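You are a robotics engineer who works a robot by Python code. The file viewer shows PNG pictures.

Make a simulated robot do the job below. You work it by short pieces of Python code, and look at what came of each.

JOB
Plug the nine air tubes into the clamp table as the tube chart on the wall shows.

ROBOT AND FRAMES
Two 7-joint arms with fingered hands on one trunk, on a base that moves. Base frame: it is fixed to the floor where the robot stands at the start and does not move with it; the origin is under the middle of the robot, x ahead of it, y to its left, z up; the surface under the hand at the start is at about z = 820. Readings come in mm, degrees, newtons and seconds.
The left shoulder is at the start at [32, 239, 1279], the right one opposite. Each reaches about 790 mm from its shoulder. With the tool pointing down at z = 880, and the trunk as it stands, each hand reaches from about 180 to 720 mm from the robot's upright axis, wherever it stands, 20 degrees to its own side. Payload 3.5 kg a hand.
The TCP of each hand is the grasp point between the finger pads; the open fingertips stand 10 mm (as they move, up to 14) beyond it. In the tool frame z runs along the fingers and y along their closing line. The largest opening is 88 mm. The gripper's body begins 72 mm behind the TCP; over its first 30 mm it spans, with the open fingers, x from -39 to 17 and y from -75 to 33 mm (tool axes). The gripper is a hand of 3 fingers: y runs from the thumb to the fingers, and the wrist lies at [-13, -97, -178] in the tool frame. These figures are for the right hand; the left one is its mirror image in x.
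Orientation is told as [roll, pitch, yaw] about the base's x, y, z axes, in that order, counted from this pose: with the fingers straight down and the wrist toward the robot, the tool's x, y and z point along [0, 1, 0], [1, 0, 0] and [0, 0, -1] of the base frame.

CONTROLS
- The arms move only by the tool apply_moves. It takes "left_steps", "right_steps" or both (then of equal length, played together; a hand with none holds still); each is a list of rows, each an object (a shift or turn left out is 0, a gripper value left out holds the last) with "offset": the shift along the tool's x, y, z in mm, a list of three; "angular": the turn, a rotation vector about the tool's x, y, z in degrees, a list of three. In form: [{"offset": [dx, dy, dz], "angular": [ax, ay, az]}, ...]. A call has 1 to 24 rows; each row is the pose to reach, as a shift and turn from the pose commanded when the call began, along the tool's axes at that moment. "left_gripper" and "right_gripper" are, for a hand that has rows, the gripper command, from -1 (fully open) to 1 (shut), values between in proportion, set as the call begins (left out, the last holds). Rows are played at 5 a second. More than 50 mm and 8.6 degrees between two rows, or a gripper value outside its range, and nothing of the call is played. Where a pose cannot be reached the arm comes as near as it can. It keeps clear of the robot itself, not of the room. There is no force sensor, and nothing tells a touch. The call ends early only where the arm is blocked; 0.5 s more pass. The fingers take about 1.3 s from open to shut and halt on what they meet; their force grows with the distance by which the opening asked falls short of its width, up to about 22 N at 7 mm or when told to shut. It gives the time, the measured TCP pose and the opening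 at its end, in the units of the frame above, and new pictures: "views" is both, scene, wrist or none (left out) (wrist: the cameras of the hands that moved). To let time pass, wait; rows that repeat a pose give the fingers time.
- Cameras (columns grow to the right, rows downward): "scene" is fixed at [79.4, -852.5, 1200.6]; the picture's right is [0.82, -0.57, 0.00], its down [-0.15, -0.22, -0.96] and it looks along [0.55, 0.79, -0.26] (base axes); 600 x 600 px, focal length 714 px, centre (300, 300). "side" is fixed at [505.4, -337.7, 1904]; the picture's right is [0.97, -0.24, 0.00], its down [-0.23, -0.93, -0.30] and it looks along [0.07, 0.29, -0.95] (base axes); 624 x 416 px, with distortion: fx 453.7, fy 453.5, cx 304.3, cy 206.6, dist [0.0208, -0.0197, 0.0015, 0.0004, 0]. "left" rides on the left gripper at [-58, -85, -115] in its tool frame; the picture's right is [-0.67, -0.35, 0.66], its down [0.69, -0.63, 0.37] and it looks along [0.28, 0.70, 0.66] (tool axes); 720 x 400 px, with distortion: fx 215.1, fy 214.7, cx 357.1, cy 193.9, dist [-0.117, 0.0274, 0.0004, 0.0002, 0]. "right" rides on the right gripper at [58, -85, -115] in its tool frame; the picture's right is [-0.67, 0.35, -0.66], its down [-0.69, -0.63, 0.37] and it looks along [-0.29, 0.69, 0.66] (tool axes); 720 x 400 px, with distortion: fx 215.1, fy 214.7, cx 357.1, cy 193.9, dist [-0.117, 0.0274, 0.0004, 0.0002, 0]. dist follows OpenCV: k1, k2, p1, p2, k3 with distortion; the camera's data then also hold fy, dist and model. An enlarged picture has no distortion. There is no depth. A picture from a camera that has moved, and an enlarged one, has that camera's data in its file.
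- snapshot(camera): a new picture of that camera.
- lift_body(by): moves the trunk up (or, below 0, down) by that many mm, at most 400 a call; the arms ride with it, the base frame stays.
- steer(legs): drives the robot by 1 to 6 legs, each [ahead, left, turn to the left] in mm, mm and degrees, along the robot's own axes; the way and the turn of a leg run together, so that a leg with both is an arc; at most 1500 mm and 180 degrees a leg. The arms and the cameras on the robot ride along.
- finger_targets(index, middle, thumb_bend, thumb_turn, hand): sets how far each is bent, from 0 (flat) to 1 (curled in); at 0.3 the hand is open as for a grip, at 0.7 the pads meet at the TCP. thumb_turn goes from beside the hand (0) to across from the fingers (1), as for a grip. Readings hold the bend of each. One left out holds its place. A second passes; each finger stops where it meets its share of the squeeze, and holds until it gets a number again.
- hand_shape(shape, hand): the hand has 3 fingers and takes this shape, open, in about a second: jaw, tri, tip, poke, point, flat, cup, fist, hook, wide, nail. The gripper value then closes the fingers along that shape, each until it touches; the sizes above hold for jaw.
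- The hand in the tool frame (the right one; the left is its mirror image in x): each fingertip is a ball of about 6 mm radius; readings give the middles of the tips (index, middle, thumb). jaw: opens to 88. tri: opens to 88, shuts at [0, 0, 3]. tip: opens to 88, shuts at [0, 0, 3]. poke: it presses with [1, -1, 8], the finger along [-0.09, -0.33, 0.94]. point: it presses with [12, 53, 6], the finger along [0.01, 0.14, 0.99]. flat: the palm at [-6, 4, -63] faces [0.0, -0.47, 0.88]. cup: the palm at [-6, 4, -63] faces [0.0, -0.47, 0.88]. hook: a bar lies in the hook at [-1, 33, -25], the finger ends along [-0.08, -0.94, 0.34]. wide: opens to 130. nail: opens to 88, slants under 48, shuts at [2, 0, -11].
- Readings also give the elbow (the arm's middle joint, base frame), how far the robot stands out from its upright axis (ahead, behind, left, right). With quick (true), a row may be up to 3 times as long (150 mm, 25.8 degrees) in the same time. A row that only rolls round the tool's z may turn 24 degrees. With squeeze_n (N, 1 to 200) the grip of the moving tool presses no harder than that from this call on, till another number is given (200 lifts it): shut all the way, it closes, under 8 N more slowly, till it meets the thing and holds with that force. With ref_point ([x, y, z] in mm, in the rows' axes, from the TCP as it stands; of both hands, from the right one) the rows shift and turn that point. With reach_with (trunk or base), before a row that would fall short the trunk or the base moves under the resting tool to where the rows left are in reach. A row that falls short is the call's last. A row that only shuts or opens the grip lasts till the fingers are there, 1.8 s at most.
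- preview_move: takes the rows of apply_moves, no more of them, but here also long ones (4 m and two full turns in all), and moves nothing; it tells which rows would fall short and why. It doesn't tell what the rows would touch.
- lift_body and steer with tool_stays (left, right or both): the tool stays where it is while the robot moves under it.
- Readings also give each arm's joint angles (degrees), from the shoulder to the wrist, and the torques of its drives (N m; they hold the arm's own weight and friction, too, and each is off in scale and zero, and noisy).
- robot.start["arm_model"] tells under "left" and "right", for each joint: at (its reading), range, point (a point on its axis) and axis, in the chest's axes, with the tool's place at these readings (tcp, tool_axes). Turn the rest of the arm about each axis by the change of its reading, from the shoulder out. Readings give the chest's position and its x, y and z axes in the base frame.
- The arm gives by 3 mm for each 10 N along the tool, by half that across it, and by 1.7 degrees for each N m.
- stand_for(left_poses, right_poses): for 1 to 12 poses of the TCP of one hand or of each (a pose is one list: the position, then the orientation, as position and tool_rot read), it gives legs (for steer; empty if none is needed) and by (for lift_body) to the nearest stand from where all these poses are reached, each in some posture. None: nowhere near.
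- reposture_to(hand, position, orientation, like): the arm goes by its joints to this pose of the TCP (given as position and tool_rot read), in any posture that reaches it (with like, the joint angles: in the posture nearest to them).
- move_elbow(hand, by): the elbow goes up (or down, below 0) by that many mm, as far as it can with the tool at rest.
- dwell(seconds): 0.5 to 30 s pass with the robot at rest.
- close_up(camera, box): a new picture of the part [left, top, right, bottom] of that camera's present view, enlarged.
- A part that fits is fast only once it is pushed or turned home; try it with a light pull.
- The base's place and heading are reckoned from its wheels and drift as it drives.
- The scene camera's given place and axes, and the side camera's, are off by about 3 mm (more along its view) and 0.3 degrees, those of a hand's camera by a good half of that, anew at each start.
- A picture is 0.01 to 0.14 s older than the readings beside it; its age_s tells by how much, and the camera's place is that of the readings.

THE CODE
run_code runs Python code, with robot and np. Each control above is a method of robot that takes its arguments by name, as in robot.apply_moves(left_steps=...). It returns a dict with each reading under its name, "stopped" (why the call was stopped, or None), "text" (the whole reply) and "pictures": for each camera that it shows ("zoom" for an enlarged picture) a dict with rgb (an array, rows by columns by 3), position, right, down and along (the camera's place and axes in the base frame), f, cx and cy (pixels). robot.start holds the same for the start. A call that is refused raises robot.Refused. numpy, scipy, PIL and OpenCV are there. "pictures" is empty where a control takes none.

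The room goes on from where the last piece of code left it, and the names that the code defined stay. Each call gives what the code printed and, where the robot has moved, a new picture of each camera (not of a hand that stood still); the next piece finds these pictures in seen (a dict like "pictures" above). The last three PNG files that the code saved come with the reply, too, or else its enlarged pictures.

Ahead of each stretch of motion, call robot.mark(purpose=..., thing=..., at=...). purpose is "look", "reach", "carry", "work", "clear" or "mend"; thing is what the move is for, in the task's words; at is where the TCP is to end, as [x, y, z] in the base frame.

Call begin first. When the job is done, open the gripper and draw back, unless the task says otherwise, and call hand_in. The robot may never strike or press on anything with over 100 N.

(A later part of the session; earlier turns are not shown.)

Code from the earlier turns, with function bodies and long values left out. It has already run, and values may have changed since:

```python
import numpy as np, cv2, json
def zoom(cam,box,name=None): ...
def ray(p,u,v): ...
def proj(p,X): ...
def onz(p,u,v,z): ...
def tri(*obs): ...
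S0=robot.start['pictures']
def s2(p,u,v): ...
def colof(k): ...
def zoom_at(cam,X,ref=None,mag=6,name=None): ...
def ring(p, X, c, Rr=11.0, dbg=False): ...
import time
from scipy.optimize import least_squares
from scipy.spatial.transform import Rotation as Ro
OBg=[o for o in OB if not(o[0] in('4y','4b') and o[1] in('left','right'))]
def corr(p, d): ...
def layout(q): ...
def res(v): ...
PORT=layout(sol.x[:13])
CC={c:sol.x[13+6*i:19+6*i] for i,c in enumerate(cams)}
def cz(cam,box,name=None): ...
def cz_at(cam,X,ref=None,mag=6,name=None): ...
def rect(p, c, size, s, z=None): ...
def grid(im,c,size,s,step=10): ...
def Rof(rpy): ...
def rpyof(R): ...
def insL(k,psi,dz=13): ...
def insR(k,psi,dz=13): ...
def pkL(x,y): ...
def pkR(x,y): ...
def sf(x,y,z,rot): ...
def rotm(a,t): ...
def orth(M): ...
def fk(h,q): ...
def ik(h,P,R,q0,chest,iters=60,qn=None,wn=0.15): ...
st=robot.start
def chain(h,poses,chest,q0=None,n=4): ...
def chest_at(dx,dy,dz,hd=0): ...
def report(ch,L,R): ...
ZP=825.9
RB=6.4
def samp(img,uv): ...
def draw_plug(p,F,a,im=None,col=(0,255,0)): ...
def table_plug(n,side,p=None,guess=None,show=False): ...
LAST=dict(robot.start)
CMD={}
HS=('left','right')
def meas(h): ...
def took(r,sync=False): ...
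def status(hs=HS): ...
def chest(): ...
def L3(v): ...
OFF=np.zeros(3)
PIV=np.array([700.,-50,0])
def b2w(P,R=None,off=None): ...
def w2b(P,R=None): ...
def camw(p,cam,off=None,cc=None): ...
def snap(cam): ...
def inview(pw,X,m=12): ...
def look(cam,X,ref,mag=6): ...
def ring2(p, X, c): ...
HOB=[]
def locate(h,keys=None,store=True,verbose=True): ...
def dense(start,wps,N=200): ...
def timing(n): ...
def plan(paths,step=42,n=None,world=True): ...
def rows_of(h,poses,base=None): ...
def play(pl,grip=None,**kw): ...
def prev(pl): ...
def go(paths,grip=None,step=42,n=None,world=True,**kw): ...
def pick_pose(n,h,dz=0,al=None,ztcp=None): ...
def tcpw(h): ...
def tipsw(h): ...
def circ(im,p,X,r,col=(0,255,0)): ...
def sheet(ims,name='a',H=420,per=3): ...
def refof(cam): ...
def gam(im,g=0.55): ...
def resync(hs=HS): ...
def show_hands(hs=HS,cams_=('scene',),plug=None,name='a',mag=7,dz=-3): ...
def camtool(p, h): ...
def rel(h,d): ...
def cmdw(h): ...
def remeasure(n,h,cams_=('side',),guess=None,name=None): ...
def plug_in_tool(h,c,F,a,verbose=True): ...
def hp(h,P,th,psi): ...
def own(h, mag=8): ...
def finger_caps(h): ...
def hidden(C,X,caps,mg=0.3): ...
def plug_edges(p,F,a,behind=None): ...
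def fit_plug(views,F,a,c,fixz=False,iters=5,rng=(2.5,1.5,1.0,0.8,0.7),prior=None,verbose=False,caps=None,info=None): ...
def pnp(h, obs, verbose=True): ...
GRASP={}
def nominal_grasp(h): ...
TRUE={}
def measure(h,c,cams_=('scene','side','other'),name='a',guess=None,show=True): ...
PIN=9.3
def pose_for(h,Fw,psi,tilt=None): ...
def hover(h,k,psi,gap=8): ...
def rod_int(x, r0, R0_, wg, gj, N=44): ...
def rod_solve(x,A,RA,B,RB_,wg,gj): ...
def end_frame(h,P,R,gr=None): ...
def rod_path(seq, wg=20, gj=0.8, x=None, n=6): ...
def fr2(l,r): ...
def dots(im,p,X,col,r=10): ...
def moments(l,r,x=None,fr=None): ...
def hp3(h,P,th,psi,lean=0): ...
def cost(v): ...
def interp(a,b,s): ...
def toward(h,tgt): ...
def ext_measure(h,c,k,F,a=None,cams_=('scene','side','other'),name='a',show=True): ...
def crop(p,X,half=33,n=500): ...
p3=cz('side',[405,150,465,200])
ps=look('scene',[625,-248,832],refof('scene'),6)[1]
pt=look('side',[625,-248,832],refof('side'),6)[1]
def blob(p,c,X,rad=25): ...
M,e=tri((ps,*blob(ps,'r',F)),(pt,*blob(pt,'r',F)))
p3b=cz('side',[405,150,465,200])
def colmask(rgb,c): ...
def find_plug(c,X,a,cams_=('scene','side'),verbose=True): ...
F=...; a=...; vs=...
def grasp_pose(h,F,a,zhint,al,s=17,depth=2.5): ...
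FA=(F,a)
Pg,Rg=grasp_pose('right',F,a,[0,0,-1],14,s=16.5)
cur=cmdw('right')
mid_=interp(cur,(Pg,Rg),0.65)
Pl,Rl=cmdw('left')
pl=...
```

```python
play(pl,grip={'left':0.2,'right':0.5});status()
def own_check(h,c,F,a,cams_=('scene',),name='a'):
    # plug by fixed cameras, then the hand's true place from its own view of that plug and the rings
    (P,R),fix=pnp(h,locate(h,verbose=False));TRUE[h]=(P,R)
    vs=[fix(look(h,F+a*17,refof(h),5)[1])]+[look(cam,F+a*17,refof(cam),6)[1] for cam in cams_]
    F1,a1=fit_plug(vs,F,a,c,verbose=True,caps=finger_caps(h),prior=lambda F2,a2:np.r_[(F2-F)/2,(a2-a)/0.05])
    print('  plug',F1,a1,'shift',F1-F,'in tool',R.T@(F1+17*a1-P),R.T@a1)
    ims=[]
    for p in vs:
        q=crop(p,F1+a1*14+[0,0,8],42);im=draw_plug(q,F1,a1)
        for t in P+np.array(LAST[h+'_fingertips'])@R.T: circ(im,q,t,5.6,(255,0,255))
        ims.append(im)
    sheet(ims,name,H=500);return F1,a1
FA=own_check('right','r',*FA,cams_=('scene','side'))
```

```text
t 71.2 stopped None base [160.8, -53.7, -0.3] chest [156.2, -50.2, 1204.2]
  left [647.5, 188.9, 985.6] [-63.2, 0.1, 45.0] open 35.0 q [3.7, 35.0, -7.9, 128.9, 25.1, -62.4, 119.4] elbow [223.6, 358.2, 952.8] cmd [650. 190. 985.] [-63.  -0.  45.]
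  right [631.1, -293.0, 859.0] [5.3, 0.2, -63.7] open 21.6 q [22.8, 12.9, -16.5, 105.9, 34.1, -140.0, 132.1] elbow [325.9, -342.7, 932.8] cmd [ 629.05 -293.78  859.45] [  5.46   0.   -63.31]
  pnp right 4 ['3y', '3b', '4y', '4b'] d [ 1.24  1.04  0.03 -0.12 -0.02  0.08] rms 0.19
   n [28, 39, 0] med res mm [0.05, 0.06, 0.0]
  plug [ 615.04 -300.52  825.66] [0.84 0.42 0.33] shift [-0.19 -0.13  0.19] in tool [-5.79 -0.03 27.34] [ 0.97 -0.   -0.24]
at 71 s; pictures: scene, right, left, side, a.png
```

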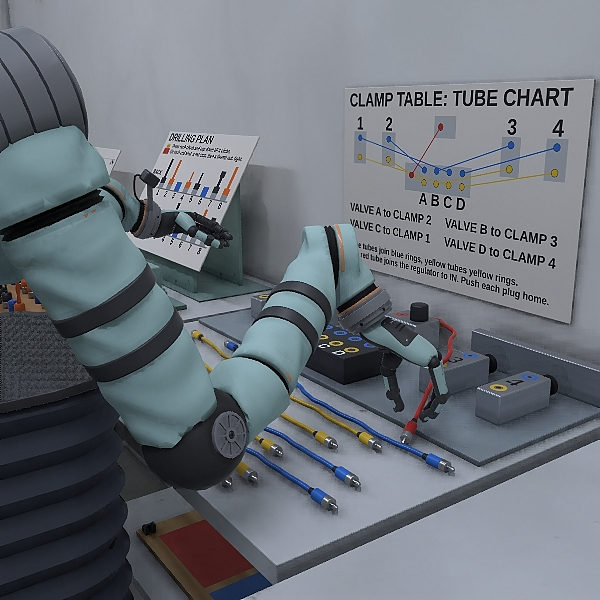

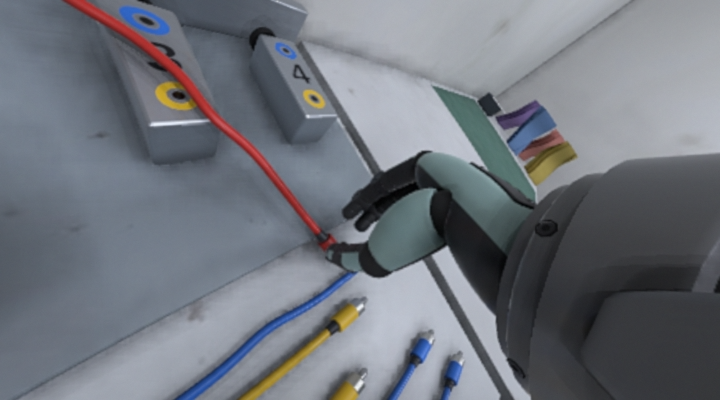

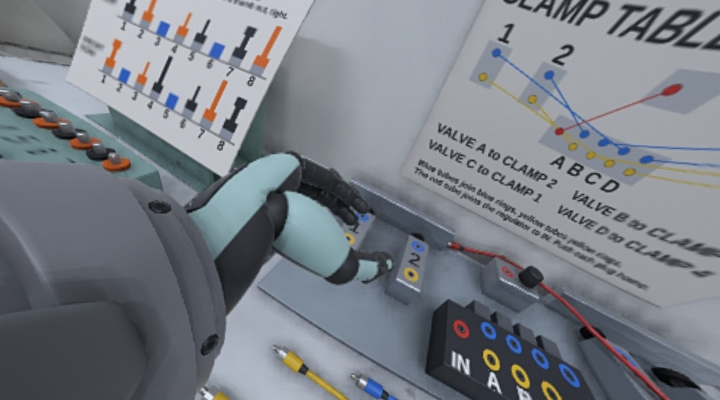

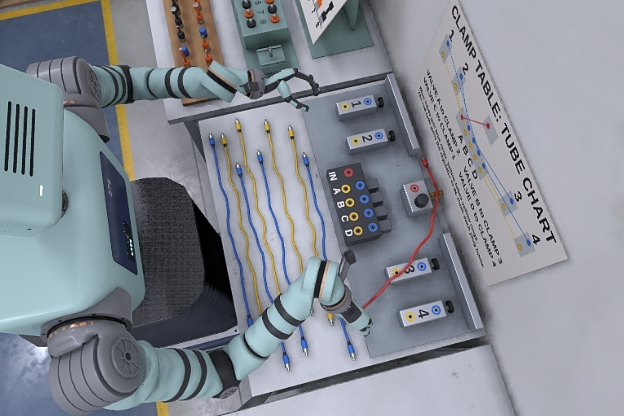

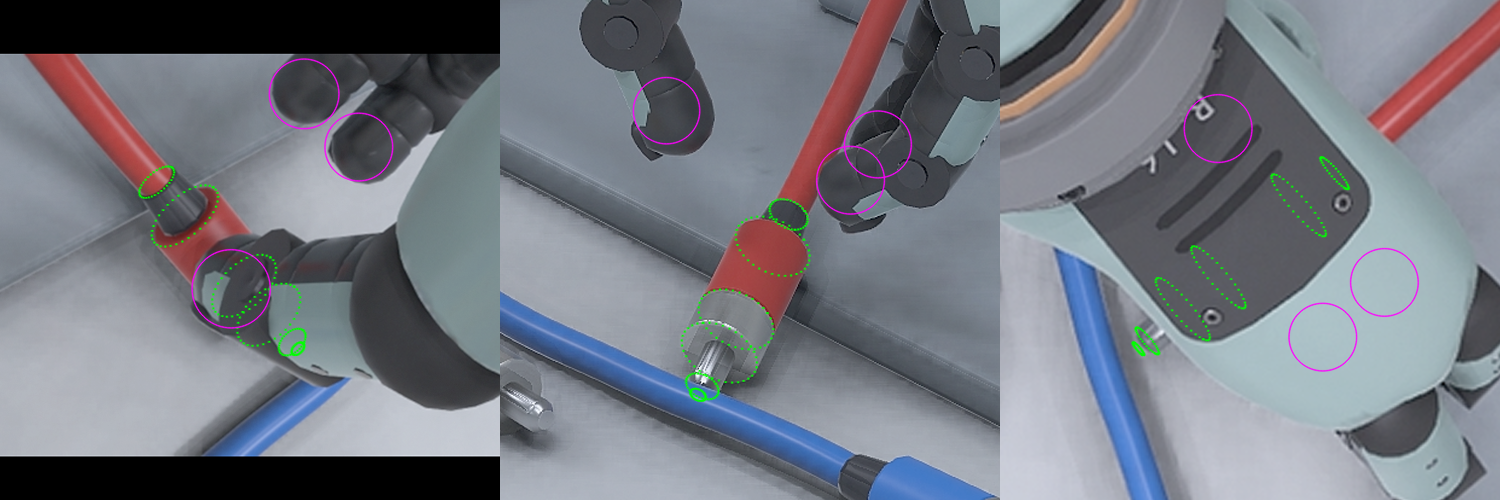

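```python
Pg,Rg=grasp_pose('right',*FA,[0,0,-1],14,s=16.5,depth=2.8)
t_=toward('right',(Pg,Rg))
go({'right':[(t_[0]+[0,0,13],t_[1]),t_]},n=4)
play({'right':[CMD['right']]},grip={'right':1},squeeze_n=16);status(('right',));print(LAST['right_fingertips'])
GRASP['right']=(Rg.T@(FA[0]-Pg),Rg.T@FA[1])
F,a,V=measure('right','r',('scene',),'a')
```

```text
t 73.7 stopped None base [160.8, -53.7, -0.3] chest [157.0, -51.3, 1203.7]
  right [627.8, -296.2, 835.3] [5.5, -0.1, -63.7] open 7.8 q [21.1, 15.2, -19.3, 103.9, 31.9, -134.0, 132.3] elbow [313.9, -353.2, 927.2] cmd [ 625.59 -295.76  834.32] [  5.47  -0.08 -63.15]
[[5.4, 6.7, 3.7], [-8.3, 10.2, 2.5], [0.1, -14.4, 2.5]]
  pnp right 2 ['4y', '4b'] d [ 0.31  0.61  0.02 -0.01 -0.04  0.01] rms 0.1
   n [28, 24] med res mm [0.14, 0.18]
  right ['right', 'scene'] F [ 614.63 -300.42  825.51] a [0.86 0.48 0.19] tip [ 606.06 -305.21  823.61] | tool F [-15.1   -1.67   8.39] alpha 5.4 side -2.8 mid [ 2.8  -2.55  6.69]
at 74 s; pictures: scene, right, side, a.png
```

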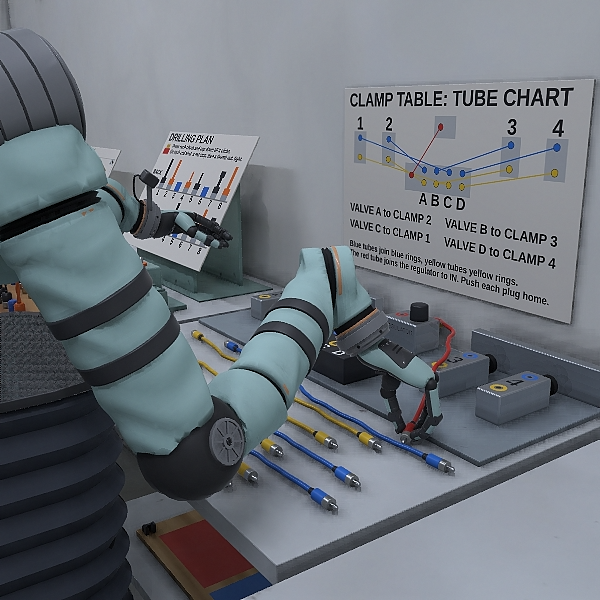

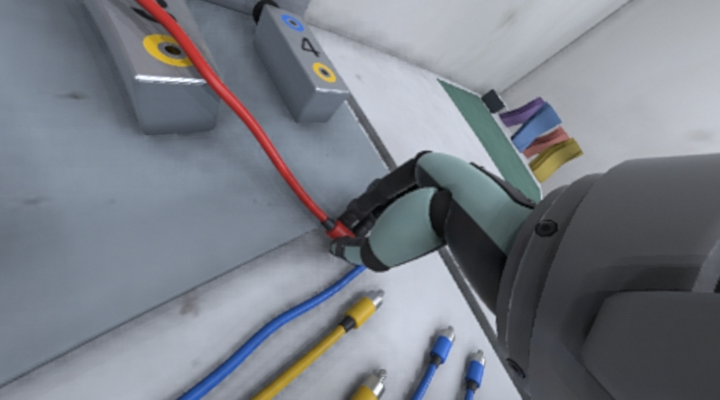

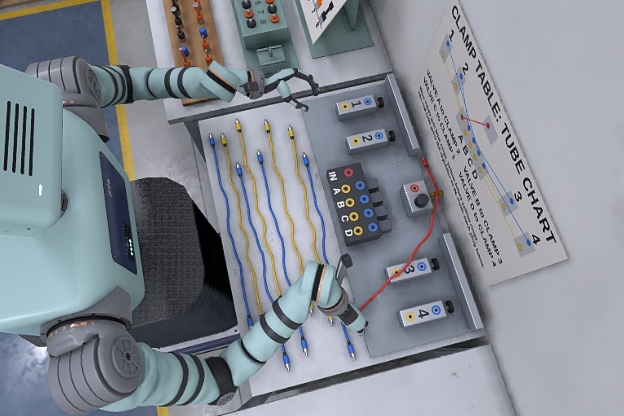

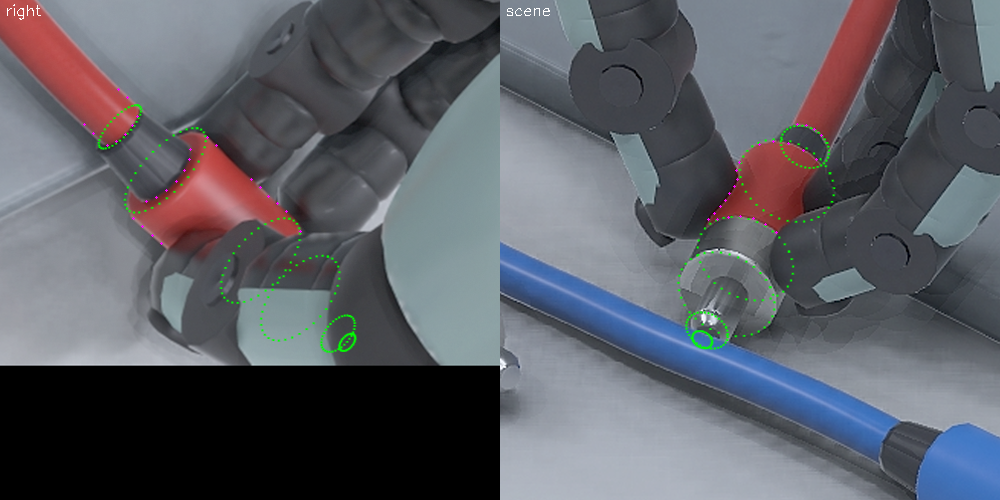

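```python
def best_fit(views,F,a,c,caps,prior=None,n=6,sp=1.5,sa=0.08,seed=0):
    rng_=np.random.default_rng(seed);best=None
    for i in range(n):
        a0=a+(rng_.normal(size=3)*sa if i else 0);a0/=np.linalg.norm(a0);F0=F+17*a+(rng_.normal(size=3)*sp if i else 0)-17*a0
        inf={};F1,a1=fit_plug(views,F0,a0,c,caps=caps,prior=prior,info=inf)
        Es=[proj(p,[e[0] for e in plug_edges(p,F1,a1,(p['position']-F1-a1*26)@a1>0)]) for p in views]
        r=np.array([((Es[vi][k]-uv)@nn)/pm for vi,k,uv,nn,pm in inf['meas']]);sc_=np.exp(-(r/0.2)**2).sum()
        if best is None or sc_>best[0]: best=(sc_,F1,a1,len(r),inf)
    return best
P,R=TRUE['right']
sc_,F,a,n,inf=best_fit(V,*FA,'r',finger_caps('right'),n=10);print(sc_,n,F,a,'tool',R.T@(F-P),R.T@a,'mid',R.T@(F+17*a-P))
ims=[]
for p in V:
    q=crop(p,F+12*a,30,700);im=draw_plug(q,F,a)
    for t in P+np.array(LAST['right_fingertips'])@R.T: circ(im,q,t,5.6,(255,0,255))
    ims.append(im)
sheet(ims,'a',H=700)
```

```text
32.47269539380552 52 [ 614.65 -300.44  825.51] [0.85 0.48 0.19] tool [-15.1   -1.64   8.4 ] [ 0.99 -0.05 -0.09] mid [ 1.8  -2.57  6.79]
at 74 s; pictures: a.png
```

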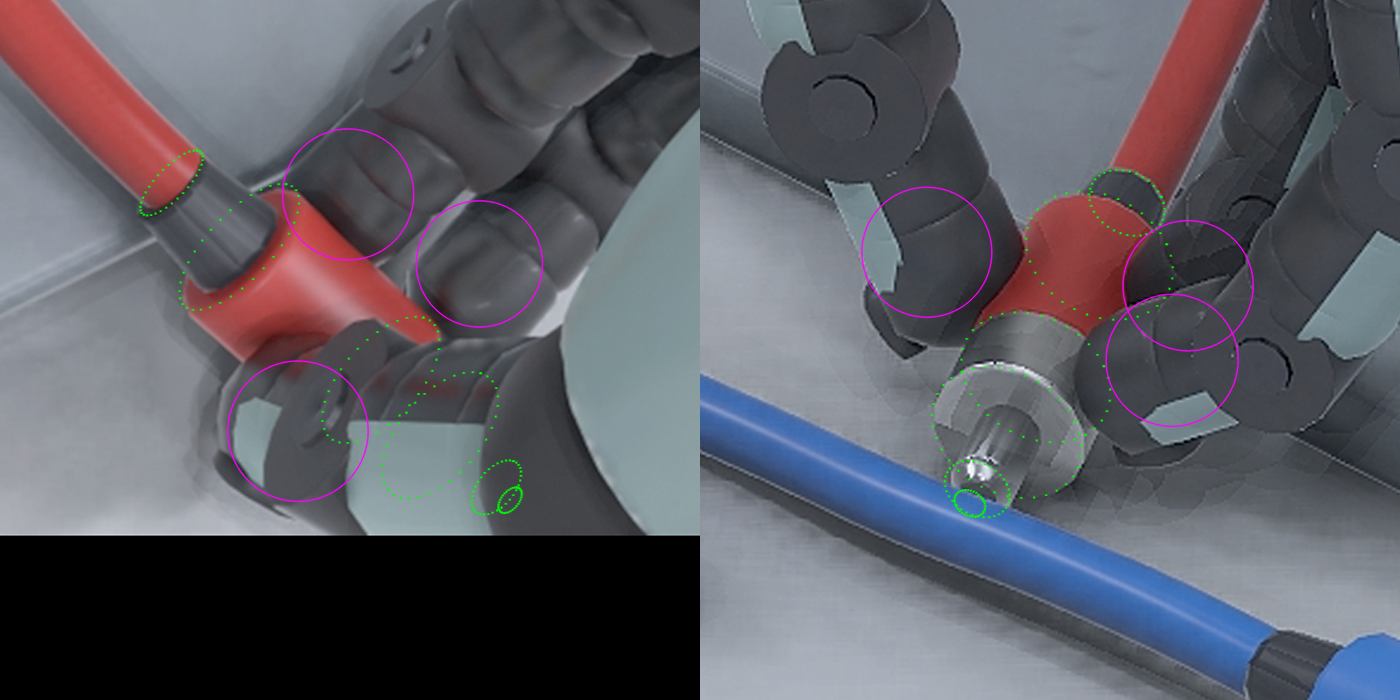

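```python
took(robot.dwell(seconds=0.5));status(('right',));print(LAST['right_fingertips'],LAST['right_bend'])
def inspect(h,c,F,a,cams_=('scene',),name='a',n=5,half=30,own_ok=True):
    ob=locate(h,verbose=False);(P,R),fix=pnp(h,ob);TRUE[h]=(P,R)
    V=[fix(look(h,F+a*22,refof(h),6)[1])]
    for cam in cams_:
        if cam in HS:
            ref=refof(cam)
            if not inview(ref,F+a*12): continue
            _,fo=pnp(cam,locate(cam,verbose=False),verbose=False);V.append(fo(look(cam,F+a*12,ref,6)[1]))
        else: V.append(look(cam,F+a*12,refof(cam),6)[1])
    Pm,Rm=tcpw(h);caps=[(P+R@Rm.T@(A-Pm),P+R@Rm.T@(B-Pm),r) for A,B,r in finger_caps(h)]
    sc_,F,a,nn,inf=best_fit(V,F,a,c,caps,n=n);Ft,at=R.T@(F-P),R.T@a;GRASP[h]=(Ft,at);s0=-Ft[0]/at[0]
    print('  %s score %.0f/%d'%(h,sc_,nn),'F',F,'a',a,'| s at TCP %.1f'%s0,'yz',(Ft+at*s0)[1:],'alpha %.1f side %.1f'%(np.degrees(np.arcsin(-at[2])),np.degrees(np.arcsin(at[1]))))
    ims=[]
    for p in V:
        q=crop(p,F+12*a,half,600);im=draw_plug(q,F,a)
        for t in P+np.array(LAST[h+'_fingertips'])@R.T: circ(im,q,t,5.6,(255,0,255))
        ims.append(im)
    if name: sheet(ims,name,H=600 if len(V)<3 else 500,per=3 if len(V)!=4 else 2)
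    return F,a
def draw_plug(p,F,a,im=None,col=(0,255,0)):
    im=p['rgb'].copy() if im is None else im
    u=np.cross(a,[0.3,0.5,0.8]);u/=np.linalg.norm(u);w=np.cross(a,u);t=np.linspace(0,2*np.pi,36)[:,None]
    for s,r in((0,RB),(8,RB),(26,RB),(-8,2.7),(-PIN,1.7),(34,3.3)): dots(im,p,F+a*s+r*(u*np.cos(t)+w*np.sin(t)),col,8)
    return im
F,a=inspect('right','r',F,a)
```

```text
t 74.5 stopped None base [160.8, -53.6, -0.3] chest [156.6, -51.1, 1203.8]
  right [626.2, -296.0, 835.9] [5.4, 0.1, -63.6] open 7.5 q [21.0, 15.1, -19.2, 103.9, 32.1, -134.2, 132.2] elbow [313.9, -353.2, 927.2] cmd [ 625.59 -295.76  834.32] [  5.47  -0.08 -63.15]
[[6.4, 7.5, 3.0], [-8.7, 9.4, 2.1], [0.4, -10.6, 1.9]] [0.68, 0.69, 0.65, 1.0]
  pnp right 2 ['4y', '4b'] d [ 0.44  0.9   0.08 -0.01 -0.02  0.05] rms 0.05
  right score 33/40 F [ 614.82 -300.97  825.58] a [0.85 0.49 0.19] | s at TCP 14.2 yz [-0.9  7.7] alpha 5.7 side -3.6
at 75 s; pictures: scene, side, a.png
```

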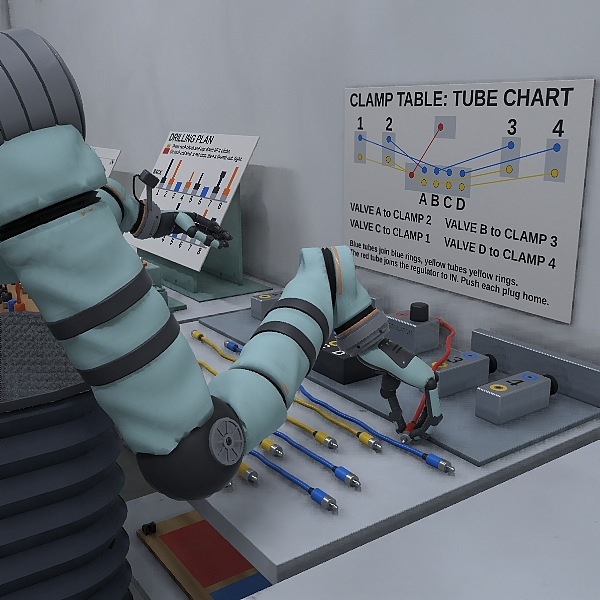

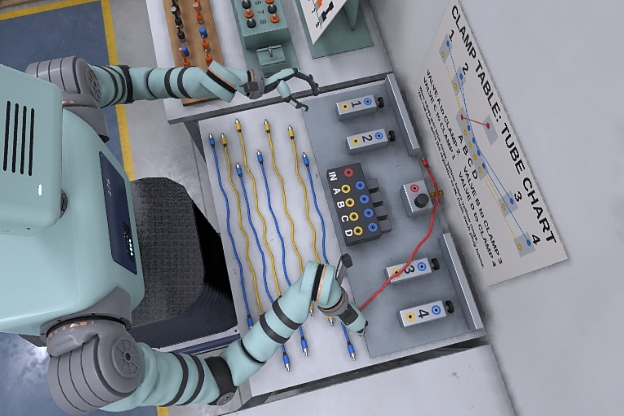

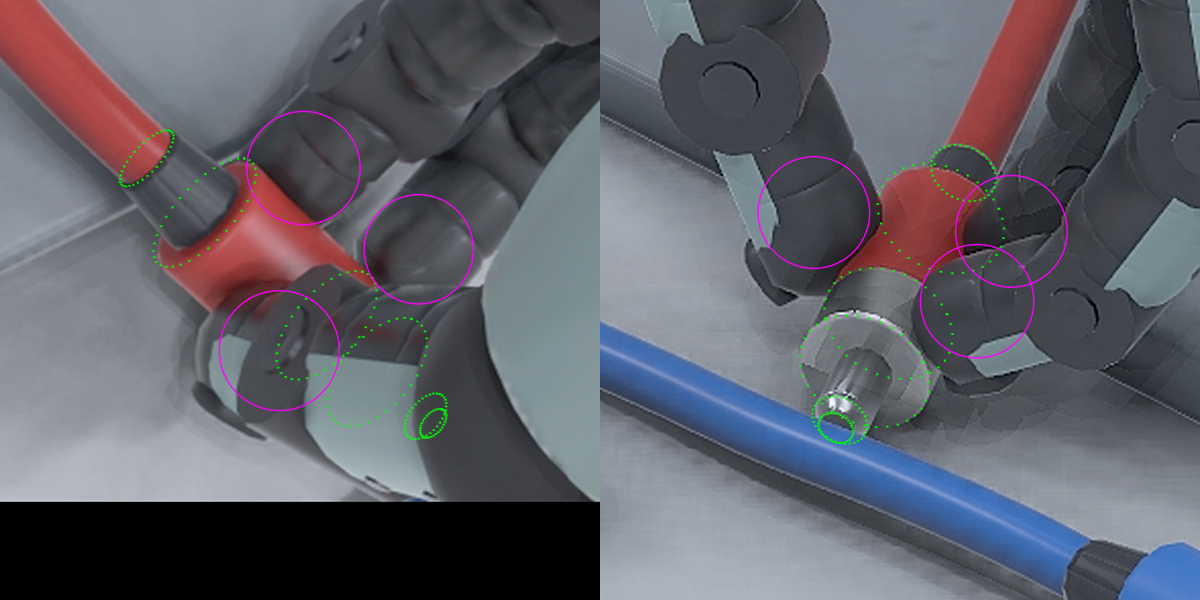

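```python
play({'right':[CMD['right']]},grip={'right':0.55});status(('right',));print(LAST['right_fingertips'],LAST['right_bend'])
F,a=inspect('right','r',F,0.5*(a+FA[1])/np.linalg.norm(0.5*(a+FA[1])))
```

```text
t 76.0 stopped None base [160.7, -53.7, -0.3] chest [155.8, -50.8, 1203.4]
  right [626.0, -295.8, 836.0] [5.4, 0.1, -63.6] open 19.5 q [21.0, 15.0, -19.2, 103.9, 32.0, -134.2, 132.2] elbow [312.0, -354.4, 927.4] cmd [ 625.59 -295.76  834.32] [  5.47  -0.08 -63.15]
[[3.6, 15.0, 1.7], [-10.5, 14.8, 3.1], [0.2, -17.1, 2.5]] [0.63, 0.62, 0.62, 1.0]
  pnp right 2 ['4y', '4b'] d [-1.33  1.76 -1.47 -0.   -0.08  0.04] rms 0.31
  right score 38/65 F [ 614.27 -300.6   825.56] a [0.84 0.44 0.32] | s at TCP 13.4 yz [0.97 4.73] alpha 13.1 side -1.2
at 76 s; pictures: scene, right, side, a.png
```

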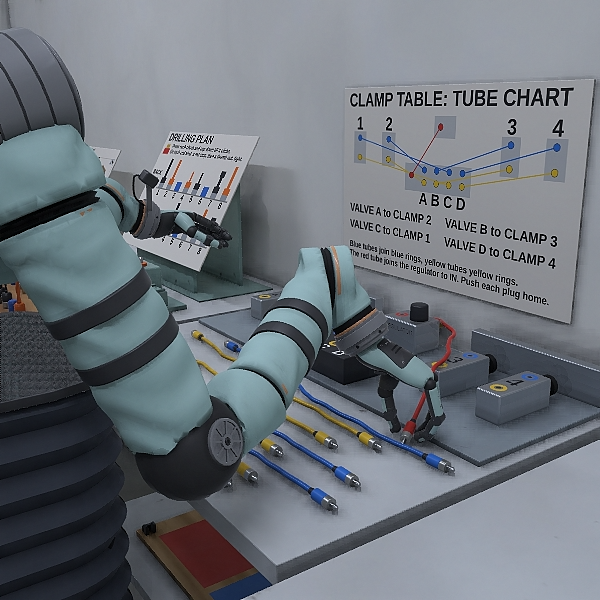

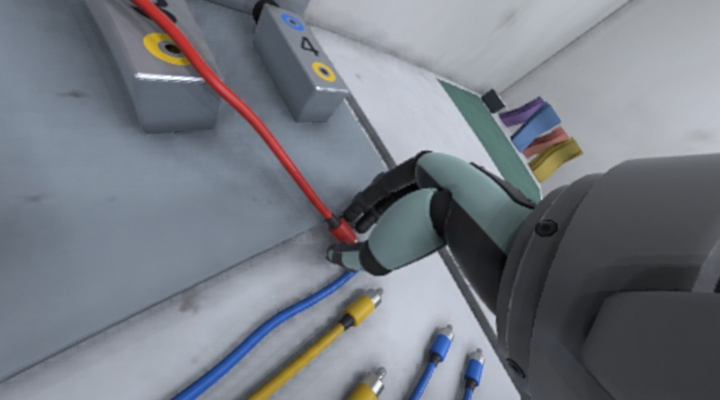

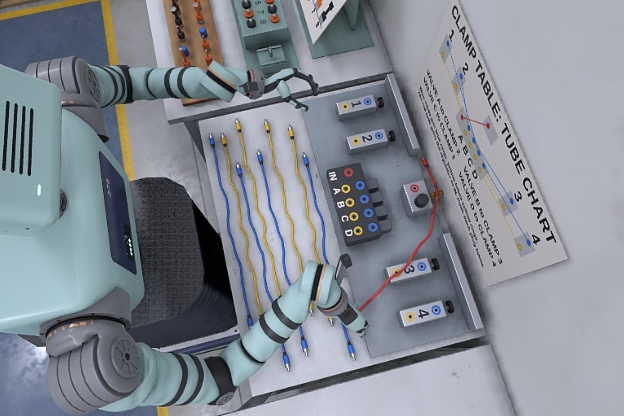

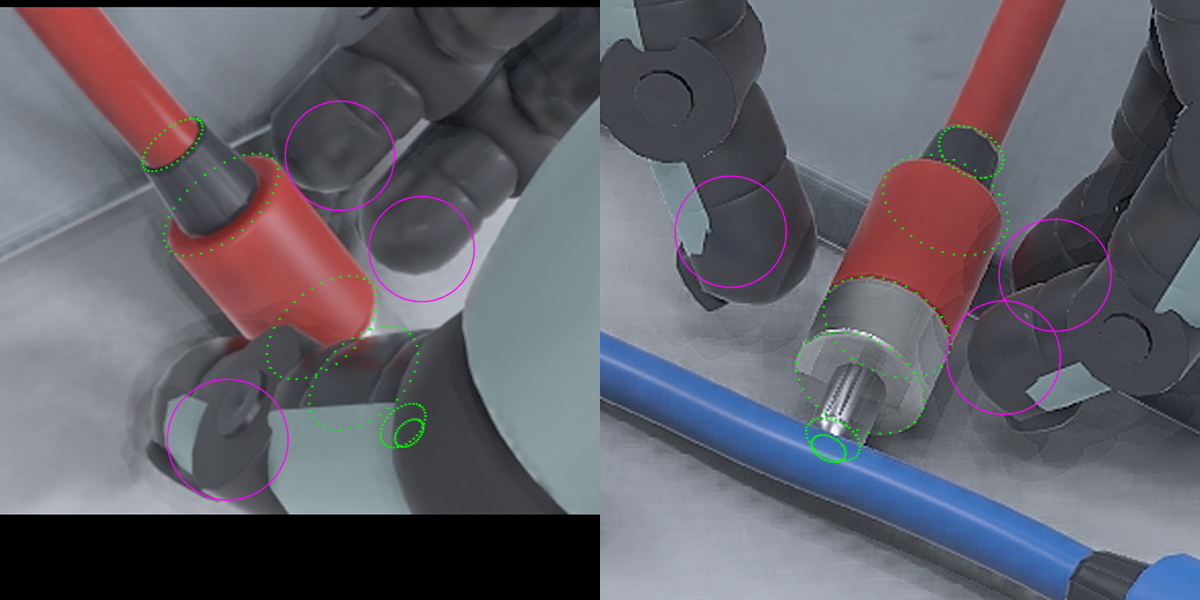

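```python
MOUNT={}
for h in HS:
    Ms=[];ps=[]
    for hh,stn,obs,(P,R) in HOB:
        if hh!=h or not obs: continue
        raw=obs[0][1];pos=R.T@(raw['position']-P);M=R.T@np.stack([raw['right'],raw['down'],raw['along']],1)
        if np.linalg.norm(pos-[58*(1 if h=='right' else -1),-85,-115])<1.0: Ms.append(M);ps.append(pos)
    print(h,len(ps),np.mean(ps,0),np.std(ps,0));MOUNT[h]=(np.mean(ps,0),orth(np.mean(Ms,0)))
def handcam(raw,h,pose,cc=None):
    P,R=pose;q=dict(raw);q['position']=P+R@MOUNT[h][0];M=R@MOUNT[h][1];q['right'],q['down'],q['along']=M.T
    return corr(q,CC[h] if cc is None else cc)
# unique poses
def uniq():
    U=[]
    for h,stn,obs,pose in HOB:
        if len(obs)>=2 and not any(u[0]==h and np.allclose(u[3][0],pose[0]) for u in U): U.append((h,stn,obs,pose))
    return U
st=robot.start
HOB0=[(h,0,[(k,p,uv) for k,cam,p,uv,_ in OBg if cam==h],(np.array(st[h+'_position']),Rof(st[h+'_tool_rot']))) for h in HS]
def calib():
    U=HOB0+uniq();stands=sorted(set(u[1] for u in U));ns=len(stands)
    def unpack(v): return {'left':v[:6],'right':v[6:12]},v[12],v[13:13+3*ns].reshape(ns,3),v[13+3*ns:].reshape(-1,6)
    def rs(v):
        cc,dz,offs,ds=unpack(v);r=[]
        for (h,stn,obs,pose),d in zip(U,ds):
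            P,R=b2w(*pose,off=offs[stands.index(stn)]);P=P+d[:3]+[0,0,dz];R=Ro.from_rotvec(np.radians(d[3:])).as_matrix()@R
            base=handcam(obs[0][1],h,(P,R),cc[h])
            for k,raw,uv in obs:
                q=dict(base);q.update(f=raw['f'],cx=raw['cx'],cy=raw['cy'])
                r+=list((proj(q,PORT[k])-uv)/(0.4+0.06*q['f']/np.linalg.norm(PORT[k]-q['position'])))
            r+=list(d[:3]/0.7)+list(d[3:]/0.12)
        for h in HS: r+=list(cc[h][:3]/0.15)+list(cc[h][3:]/[1.2,1.2,1.8])
        return np.r_[r,dz/2,(offs/[5,5,0.5]).ravel()]
    so=least_squares(rs,np.zeros(13+3*ns+6*len(U)),loss='soft_l1');cc,dz,offs,ds=unpack(so.x)
    sd_=np.sqrt(np.diag(np.linalg.inv(so.jac.T@so.jac)))
    print('cc',cc,'dz',dz,'offs',offs,'sd',sd_[:13],'pose noise',ds.std(0),len(U));return cc,dz,offs
np.set_printoptions(precision=2)
cc,dz,offs=calib();print('old',CC['left'],CC['right'])
```

```text
numpy/_core/fromnumeric.py:3860: RuntimeWarning: Mean of empty slice.
  return _methods._mean(a, axis=axis, dtype=dtype,
numpy/_core/_methods.py:144: RuntimeWarning: invalid value encountered in scalar divide
  ret = ret.dtype.type(ret / rcount)
numpy/_core/_methods.py:222: RuntimeWarning: Degrees of freedom <= 0 for slice
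  ret = _var(a, axis=axis, dtype=dtype, out=out, ddof=ddof,
numpy/_core/_methods.py:180: RuntimeWarning: invalid value encountered in divide
  arrmean = um.true_divide(arrmean, div, out=arrmean,
numpy/_core/_methods.py:214: RuntimeWarning: invalid value encountered in scalar divide
  ret = ret.dtype.type(ret / rcount)
left 0 nan nan
Traceback (most recent call last):
  File "code45", line 9, in <module>
    print(h,len(ps),np.mean(ps,0),np.std(ps,0));MOUNT[h]=(np.mean(ps,0),orth(np.mean(Ms,0)))
                                                                        ~~~~^^^^^^^^^^^^^^^
  File "code10", line 7, in orth
    U,_,Vt=np.linalg.svd(M);return U@Vt
           ~~~~~~~~~~~~~^^^
numpy.linalg.LinAlgError: 0-dimensional array given. Array must be at least two-dimensional
at 76 s; pictures: none, as the robot has not moved
```

```python
for hh,stn,obs,(P,R) in HOB0+HOB:
    if not obs: continue
    raw=obs[0][1];pos=R.T@(raw['position']-P);print(hh,len(obs),P,pos,np.std([o[1]['position'] for o in obs],0))
```

```text
Traceback (most recent call last):
  File "code46", line 2, in <module>
    for hh,stn,obs,(P,R) in HOB0+HOB:
                            ^^^^
NameError: name 'HOB0' is not defined
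at 76 s; pictures: none, as the robot has not moved
```

```python
st=robot.start
HOB0=[(h,0,[(k,p,uv) for k,cam,p,uv,_ in OBg if cam==h],(np.array(st[h+'_position']),Rof(st[h+'_tool_rot']))) for h in HS]
for hh,stn,obs,(P,R) in HOB0+HOB:
    if not obs: continue
    raw=obs[0][1];pos=R.T@(raw['position']-P);M=R.T@np.stack([raw['right'],raw['down'],raw['along']],1)
    print(hh,len(obs),P,pos,np.std([o[1]['position'] for o in obs],0),np.degrees(Ro.from_matrix(M).as_rotvec()))
```

```text
left 16 [ 523.7  202.8 1088.3] [ -57.95  -85.8  -115.  ] [0. 0. 0.] [ -41.6   -46.97 -130.66]
right 16 [ 419.1 -204.8 1081. ] [  58.65  -84.3  -114.41] [0. 0. 0.] [-41.64  47.08 130.82]
left 14 [ 682.7  151.8 1018.6] [ -58.05  -84.3  -115.85] [0. 0. 0.] [ -41.67  -46.96 -130.78]
right 13 [ 583.5 -255.4 1004.6] [  57.65  -87.3  -114.09] [0. 0. 0.] [-41.65  46.96 130.67]
left 2 [560.9 126.9 832.3] [ -59.02  -85.86 -114.56] [0. 0. 0.] [ -41.69  -46.87 -130.76]
right 2 [ 557.7 -340.4  831.3] [  56.26  -85.4  -116.27] [0. 0. 0.] [-41.56  46.83 130.82]
left 2 [565.3 129.5 830.3] [ -58.18  -84.96 -116.62] [0. 0. 0.] [ -41.42  -46.91 -130.76]
right 2 [ 550.2 -335.9  831.5] [  58.04  -85.7  -115.28] [0. 0. 0.] [-41.6   46.96 130.8 ]
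left 14 [590.2 103.  931.8] [ -58.97  -84.86 -115.92] [0. 0. 0.] [ -41.54  -46.86 -130.86]
right 17 [ 574.3 -289.4  936. ] [  57.34  -85.17 -114.18] [0. 0. 0.] [-41.61  46.84 130.93]
left 14 [590.2 103.  931.8] [ -58.97  -84.86 -115.92] [0. 0. 0.] [ -41.54  -46.86 -130.86]
right 17 [ 574.3 -289.4  936. ] [  57.34  -85.17 -114.18] [0. 0. 0.] [-41.61  46.84 130.93]
left 1 [842.2 -41.  911.8] [ -57.59  -86.3  -115.99] [0. 0. 0.] [ -41.7   -46.84 -130.77]
right 10 [ 635.5 -159.4  943.6] [  58.62  -84.93 -115.75] [0. 0. 0.] [-41.68  46.93 130.7 ]
left 1 [841.3 -37.1 913.3] [ -58.62  -84.59 -113.78] [0. 0. 0.] [ -41.6   -46.73 -130.87]
right 11 [ 668.8 -187.9  942.4] [  58.32  -85.2  -115.52] [0. 0. 0.] [-41.44  46.92 130.73]
right 11 [ 668.7 -187.7  942.2] [  58.37  -85.06 -115.5 ] [0.04 0.   0.  ] [-41.45  46.9  130.72]
right 4 [ 631.1 -293.   859. ] [  56.63  -84.93 -115.97] [0. 0. 0.] [-41.48  46.9  130.81]
right 2 [ 627.8 -296.2  835.3] [  57.71  -86.94 -115.05] [0. 0. 0.] [-41.64  46.6  130.76]
right 2 [ 626.2 -296.   835.9] [  58.45  -86.3  -114.36] [0. 0. 0.] [-41.68  46.82 130.85]
right 2 [ 626.  -295.8  836. ] [  58.96  -84.29 -115.01] [0. 0. 0.] [-41.58  46.92 130.74]
at 76 s; pictures: none, as the robot has not moved
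```

```python
for h,sx in(('left',-1),('right',1)):
    MOUNT[h]=(np.array([58.1*sx,-85.3,-115.2]),Ro.from_rotvec(np.radians([-41.6,46.9*sx,130.78*sx])).as_matrix())
def tool_from(raw,h):
    R=orth(np.stack([raw['right'],raw['down'],raw['along']],1))@MOUNT[h][1].T;return np.array(raw['position'])-R@MOUNT[h][0],R
def uniq():
    U=[]
    for h,stn,obs,pose in HOB0+HOB:
        if len(obs)<2: continue
        pose=tool_from(obs[0][1],h)
        if not any(u[0]==h and np.linalg.norm(u[3][0]-pose[0])<0.5 for u in U): U.append((h,stn,obs,pose))
    return U
def calib(sp=0.5,sr=0.1):
    U=uniq();stands=sorted(set(u[1] for u in U));ns=len(stands)
    def unpack(v): return {'left':v[:6],'right':v[6:12]},v[12],v[13:13+3*ns].reshape(ns,3),v[13+3*ns:].reshape(-1,6)
    def rs(v):
        cc,dz,offs,ds=unpack(v);r=[]
        for (h,stn,obs,pose),d in zip(U,ds):
            P,R=b2w(*pose,off=offs[stands.index(stn)]);P=P+d[:3]+[0,0,dz];R=Ro.from_rotvec(np.radians(d[3:])).as_matrix()@R
            base=handcam(obs[0][1],h,(P,R),cc[h])
            for k,raw,uv in obs:
                q=dict(base);q.update(f=raw['f'],cx=raw['cx'],cy=raw['cy'])
                r+=list((proj(q,PORT[k])-uv)/(0.4+0.06*q['f']/np.linalg.norm(PORT[k]-q['position'])))
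            r+=list(d[:3]/sp)+list(d[3:]/sr)
        for h in HS: r+=list(cc[h][:3]/0.15)+list(cc[h][3:]/[1.2,1.2,1.8])
        return np.r_[r,dz/2,(offs/[5,5,0.5]).ravel()]
    so=least_squares(rs,np.zeros(13+3*ns+6*len(U)),loss='soft_l1');cc,dz,offs,ds=unpack(so.x)
    sd_=np.sqrt(np.diag(np.linalg.inv(so.jac.T@so.jac)))
    print('cc',cc,'\ndz',dz,'offs',offs,'\nsd',sd_[:13],'\npose noise',ds.std(0),len(U));
    return cc,dz,offs,ds,U
cc,dz,offs,ds,U=calib();print('old',CC['left'],CC['right'])
for u,d in zip(U,ds): print(u[0],len(u[2]),d)
```

```text
Traceback (most recent call last):
  File "code48", line 31, in <module>
    cc,dz,offs,ds,U=calib();print('old',CC['left'],CC['right'])
                    ~~~~~^^
  File "code48", line 27, in calib
    so=least_squares(rs,np.zeros(13+3*ns+6*len(U)),loss='soft_l1');cc,dz,offs,ds=unpack(so.x)
  File "code48", line 20, in rs
    base=handcam(obs[0][1],h,(P,R),cc[h])
         ^^^^^^^
NameError: name 'handcam' is not defined
at 76 s; pictures: none, as the robot has not moved
```

```python
def handcam(raw,h,pose,cc=None):
    P,R=pose;q=dict(raw);q['position']=P+R@MOUNT[h][0];M=R@MOUNT[h][1];q['right'],q['down'],q['along']=M.T
    return corr(q,CC[h] if cc is None else cc)
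np.set_printoptions(precision=2)
cc,dz,offs,ds,U=calib();print('old',CC['left'],CC['right'])
for u,d in zip(U,ds): print(u[0],len(u[2]),d)
```

```text
cc {'left': array([-0.15,  0.05, -0.19, -0.28, -0.16, -0.43]), 'right': array([ 0.27, -0.06, -0.11, -1.11,  1.02,  0.11])} 
dz -0.5067632511802441 offs [[ 1.07 -0.69 -0.11]
 [ 1.21  0.19 -0.14]] 
sd [0.07 0.06 0.07 0.5  0.54 0.59 0.05 0.06 0.06 0.38 0.37 0.45 0.35] 
pose noise [0.54 0.32 0.56 0.04 0.04 0.03] 16
old [-0.09  0.04 -0.16 -0.45 -1.27  0.49] [ 0.12  0.   -0.03 -1.15  0.23  0.85]
left 16 [ 0.02 -0.07  0.4  -0.01 -0.03  0.05]
right 16 [-0.01  0.06 -0.   -0.03  0.01 -0.04]
left 14 [ 0.2  -0.02 -0.16 -0.06  0.04  0.03]
right 13 [ 1.41  0.48  0.07  0.09 -0.   -0.03]
left 2 [ 0.2   0.16  0.17 -0.04  0.    0.02]
right 2 [-0.27 -0.19 -0.99 -0.02  0.06 -0.01]
left 2 [-0.19  0.44 -0.76  0.04  0.03  0.03]
right 2 [-0.46 -0.3  -0.68 -0.02  0.05 -0.02]
left 14 [-0.19 -0.24  0.6   0.03 -0.03 -0.04]
right 17 [ 0.18 -0.88  0.67 -0.   -0.1   0.02]
right 10 [-0.11  0.07 -0.04 -0.05 -0.    0.02]
right 11 [-0.11  0.2  -0.04 -0.03 -0.05 -0.06]
right 4 [ 1.    0.04  0.2  -0.08  0.    0.04]
right 2 [ 0.   -0.28  0.23  0.   -0.01 -0.03]
right 2 [ 0.17 -0.03  0.24 -0.   -0.    0.  ]
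right 2 [-1.12  0.29 -1.38  0.   -0.01  0.03]
at 76 s; pictures: none, as the robot has not moved
```

```python
CC['left'],CC['right']=cc['left'],cc['right'];OFF[:]=offs[-1];DZ=-0.5
def b2w(P,R=None,off=None):
    dz_=DZ if off is None else 0;off=OFF if off is None else off
    Rz=rotm([0,0,1],np.radians(off[2]));Pw=Rz@(np.array(P)-PIV)+PIV+[off[0],off[1],dz_]
    return Pw if R is None else (Pw,Rz@R)
def w2b(P,R=None):
    Rz=rotm([0,0,1],np.radians(OFF[2])).T;Pb=Rz@(np.array(P)-PIV-[OFF[0],OFF[1],DZ])+PIV
    return Pb if R is None else (Pb,Rz@R)
EST={}
def refresh(h):
    raw=snap(h);Pc,Rc=tool_from(raw,h);Pm,Rm=meas(h)
    EST[h]=b2w(0.5*(Pc+Pm),orth(Rc+Rm)) if np.linalg.norm(Pc-Pm)<4 else b2w(Pc,Rc);return raw
def tcpw(h): return EST[h] if h in EST and np.linalg.norm(EST[h][0]-b2w(meas(h)[0]))<3 else b2w(*meas(h))
def camw(p,cam): return handcam(p,cam,tcpw(cam)) if cam in HS else corr(p,CC[cam])
def refof(cam): return camw(refresh(cam),cam) if cam in HS else camw(S0[cam],cam)
def pnp(h,obs,verbose=True):
    P,R=tcpw(h)
    def pose(d): return P+d[:3],Ro.from_rotvec(np.radians(d[3:])).as_matrix()@R
    def rs(d):
        r=[]
        if obs: base=handcam(obs[0][1],h,pose(d))
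        for k,raw,uv in obs:
            q=dict(base);q.update(f=raw['f'],cx=raw['cx'],cy=raw['cy']);r+=list((proj(q,PORT[k])-uv)/(0.4+0.08*q['f']/np.linalg.norm(PORT[k]-q['position'])))
        return np.r_[r,d[:3]/0.7,d[3:]/0.08]
    so=least_squares(rs,np.zeros(6),loss='soft_l1');d=so.x
    if verbose: print('  pnp',h,len(obs),'d',d,'rms',round(float(np.sqrt(np.mean(so.fun[:-6]**2))),2) if obs else None)
    T=pose(d);return T,(lambda p:handcam(p,h,T))
def fit_plug(views,F,a,c,fixz=False,iters=5,rng=(2.5,1.5,1.0,0.8,0.7),prior=None,verbose=False,caps=None,info=None,sig=None):
    F=np.array(F,float);a=np.array(a,float);nv=len(views);off=np.zeros((nv,2));sig=np.array(sig if sig is not None else [0.01]*nv)
    ms=[p.setdefault('m'+c,None) if p.get('m'+c) is not None else cv2.GaussianBlur(colmask(p['rgb'],c),(0,0),1.0) for p in views]
    pms=[p['f']/np.linalg.norm(F-p['position']) for p in views]
    for it in range(iters):
        meas_=[];bh=[(p['position']-F-a*26)@a>0 for p in views]
        for vi,(p,m) in enumerate(zip(views,ms)):
            E=plug_edges(p,F,a,bh[vi]);pxmm=pms[vi];o2=off[vi]*pxmm;inner=np.percentile(samp(m,proj(p,[F+a*s for s in np.linspace(10,42,33)])+o2),80)
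            Xs=np.array([e[0] for e in E]);U0=proj(p,Xs);UT=proj(p,Xs+0.1*np.array([e[2] for e in E]))-U0;UN=proj(p,Xs+0.1*np.array([e[1] for e in E]))-U0
            for i in range(len(E)):
                if caps and hidden(p['position'],Xs[i],caps): continue
                uv=U0[i]+o2;tg=UT[i]/np.linalg.norm(UT[i]);nn=np.array([-tg[1],tg[0]])
                if nn@UN[i]<0: nn=-nn
                ts=np.linspace(-1,1,61)*rng[min(it,len(rng)-1)]*pxmm*1.3
                pr=samp(m,uv+ts[:,None]*nn);g=-np.gradient(pr);j=np.argmax(g[2:-2])+2
                hi=pr[:j].max();lo=pr[j:].min()
                if hi<0.5*inner or hi-lo<0.4*inner or inner<0.06: continue
                wgt=np.clip(g-0.4*g[j],0,None)*(np.abs(np.arange(61)-j)<10);t0=(wgt*ts).sum()/wgt.sum()
                meas_.append((vi,i,uv+t0*nn,nn,pxmm))
        u=np.cross(a,[0.01,0.02,1] if abs(a[2])<0.9 else [1,0,0]);u/=np.linalg.norm(u);w=np.cross(a,u)
        def upd(d):
            a2=a+u*d[3]/20+w*d[4]/20;a2/=np.linalg.norm(a2);return F+a*17+d[:3]-a2*17,a2
        def rs(d):
            F2,a2=upd(d);o_=d[5:].reshape(nv,2);Es=[proj(p,[e[0] for e in plug_edges(p,F2,a2,bh[vi])])+o_[vi]*pms[vi] for vi,p in enumerate(views)]
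            r=np.array([((Es[vi][i]-uv)@nn)/pm/0.15 for vi,i,uv,nn,pm in meas_]);rs.raw=r*0.15
            r=np.sign(r)*1.5*np.sqrt(np.log1p((r/1.5)**2)) if it>1 else np.sign(r)*2*np.sqrt(2*(np.sqrt(1+(r/2)**2)-1))
            e=[]
            if fixz: e+=[(F2[2]-ZP)*100,a2[2]*2000]
            if prior: e+=list(prior(F2,a2))
            return np.r_[r*0.6,e,d[:5]*0.05,(o_/sig[:,None]).ravel()]
        so=least_squares(rs,np.r_[np.zeros(5),off.ravel()],max_nfev=12);rs(so.x);F,a=upd(so.x);off=so.x[5:].reshape(nv,2)
    if verbose: print('   n',[sum(1 for m_ in meas_ if m_[0]==vi) for vi in range(nv)],'med',np.round(np.median(np.abs(rs.raw)),2) if len(meas_) else None,'off',off.ravel())
    if info is not None: info.update(meas=meas_,off=off,res=rs.raw,cov=np.linalg.inv(so.jac.T@so.jac))
    return F,a
def best_fit(views,F,a,c,caps,prior=None,n=4,sp=1.5,sa=0.08,seed=0,sig=None):
    rng_=np.random.default_rng(seed);best=None
    for i in range(n):
        a0=a+(rng_.normal(size=3)*sa if i else 0);a0/=np.linalg.norm(a0);F0=F+17*a+(rng_.normal(size=3)*sp if i else 0)-17*a0
        inf={};F1,a1=fit_plug(views,F0,a0,c,caps=caps,prior=prior,info=inf,sig=sig);sc_=np.exp(-(inf['res']/0.2)**2).sum()
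        if best is None or sc_>best[0]: best=(sc_,F1,a1,len(inf['res']),inf)
    return best
def shifted(p,o,X):
    # move the camera so that its picture of X shifts by o mm
    q=dict(p);q['position']=p['position']-(p['right']*o[0]+p['down']*o[1])*((X-p['position'])@p['along'])/np.linalg.norm(X-p['position']);return q
def inspect(h,c,F=None,a=None,cams_=('scene',),name='a',n=3,half=30,prior=None,balls=True):
    ob=locate(h,verbose=False);(P,R),fix=pnp(h,ob)
    if F is None: Ft,at=GRASP[h];F,a=P+R@Ft,R@at
    V=[fix(look(h,F+a*22,refof(h),6)[1])];sig=[0.2 if len(ob)>=4 else 0.6];names=[h]
    for cam in cams_:
        if cam in HS:
            ref=refof(cam)
            if not inview(ref,F+a*12): continue
            o2=locate(cam,verbose=False);_,fo=pnp(cam,o2,verbose=False);V.append(fo(look(cam,F+a*12,ref,6)[1]));sig.append(0.2 if len(o2)>=4 else 0.8)
        else: V.append(look(cam,F+a*12,refof(cam),6)[1]);sig.append(0.2)
        names.append(cam)
    Pm,Rm=tcpw(h);caps=[(P+R@Rm.T@(A-Pm),P+R@Rm.T@(B-Pm),r) for A,B,r in finger_caps(h)]
    pr=(lambda F2,a2:prior(R.T@(F2-P),R.T@a2)) if prior else None
    sc_,F,a,nn,inf=best_fit(V,F,a,c,caps,n=n,sig=sig,prior=pr)
    V2=[shifted(p,o,F+17*a) for p,o in zip(V,inf['off'])];P=P+V2[0]['position']-V[0]['position'];TRUE[h]=(P,R)
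    Ft,at=R.T@(F-P),R.T@a;GRASP[h]=(Ft,at);s0=-Ft[0]/at[0]
    print('  %s score %.0f/%d'%(h,sc_,nn),dict(zip(names,[sum(1 for m_ in inf['meas'] if m_[0]==vi) for vi in range(len(V))])),'off',inf['off'].ravel(),'sd',np.sqrt(np.diag(inf['cov']))[:5])
    print('    F',F,'a',a,'| s at TCP %.1f'%s0,'yz',(Ft+at*s0)[1:],'alpha %.1f side %.1f'%(np.degrees(np.arcsin(-at[2])),np.degrees(np.arcsin(at[1]))))
    ims=[]
    for p in V2:
        q=crop(p,F+12*a,half,600);im=draw_plug(q,F,a)
        if balls:
            for t in P+np.array(LAST[h+'_fingertips'])@R.T: circ(im,q,t,5.6,(255,0,255))
        ims.append(im)
    if name: sheet(ims,name,H=600 if len(V)<3 else 500,per=3 if len(V)!=4 else 2)
    return F,a
t=time.time();F,a=inspect('right','r',F,a);print(time.time()-t)
```

```text
pnp right 2 d [-0.42  0.43 -1.1   0.    0.01  0.02] rms 0.22
  right score 65/76 {'right': 37, 'scene': 39} off [ 0.05 -0.3  -0.03  0.01] sd [0.37 0.38 0.29 0.11 0.12]
    F [ 614.25 -300.61  825.37] a [0.83 0.45 0.32] | s at TCP 14.2 yz [-0.59  4.31] alpha 13.5 side -2.2
21.38295269012451
at 76 s; pictures: a.png
```

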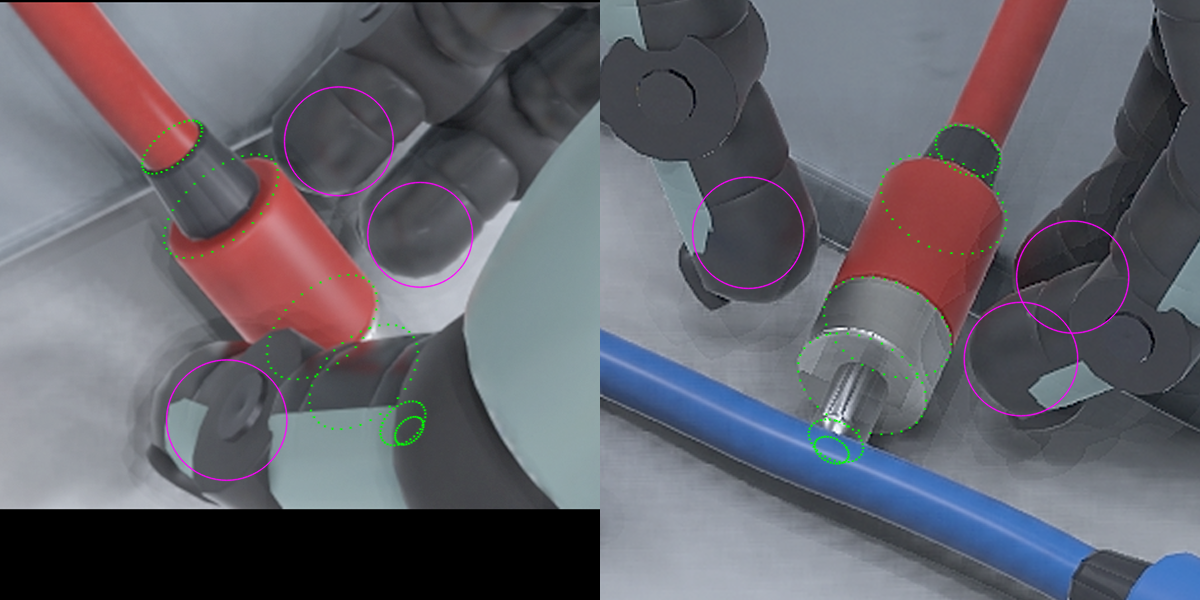

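```python
ah=a.copy();ah[2]=0;ah/=np.linalg.norm(ah)
play({'right':[rel('right',ah*1.8+[0,0,-2.4])]*2},grip={'right':0.58})
play({'right':[CMD['right']]},grip={'right':1},squeeze_n=4);status(('right',));print(LAST['right_fingertips'],LAST['right_bend'])
F,a=inspect('right','r',F,a)
```

```text
t 77.7 stopped None base [160.8, -53.7, -0.3] chest [156.0, -50.4, 1204.5]
  right [627.0, -295.8, 832.3] [5.3, 0.0, -63.8] open 10.0 q [21.2, 15.1, -19.4, 103.3, 31.8, -133.8, 132.3] elbow [316.0, -349.3, 927.6] cmd [ 627.17 -294.89  831.92] [  5.47  -0.08 -63.15]
[[3.7, 10.1, 1.5], [-10.3, 11.0, 3.2], [0.4, -11.6, 3.7]] [0.68, 0.66, 0.66, 1.0]
  pnp right 2 d [-0.31 -0.31  0.61 -0.   -0.02 -0.  ] rms 0.21
  right score 42/57 {'right': 30, 'scene': 27} off [ 0.07 -0.44 -0.06  0.04] sd [0.38 0.39 0.29 0.16 0.15]
    F [ 615.15 -301.25  825.41] a [0.85 0.44 0.28] | s at TCP 13.9 yz [-0.43  2.96] alpha 10.7 side -1.4
at 78 s; pictures: scene, right, side, a.png
```

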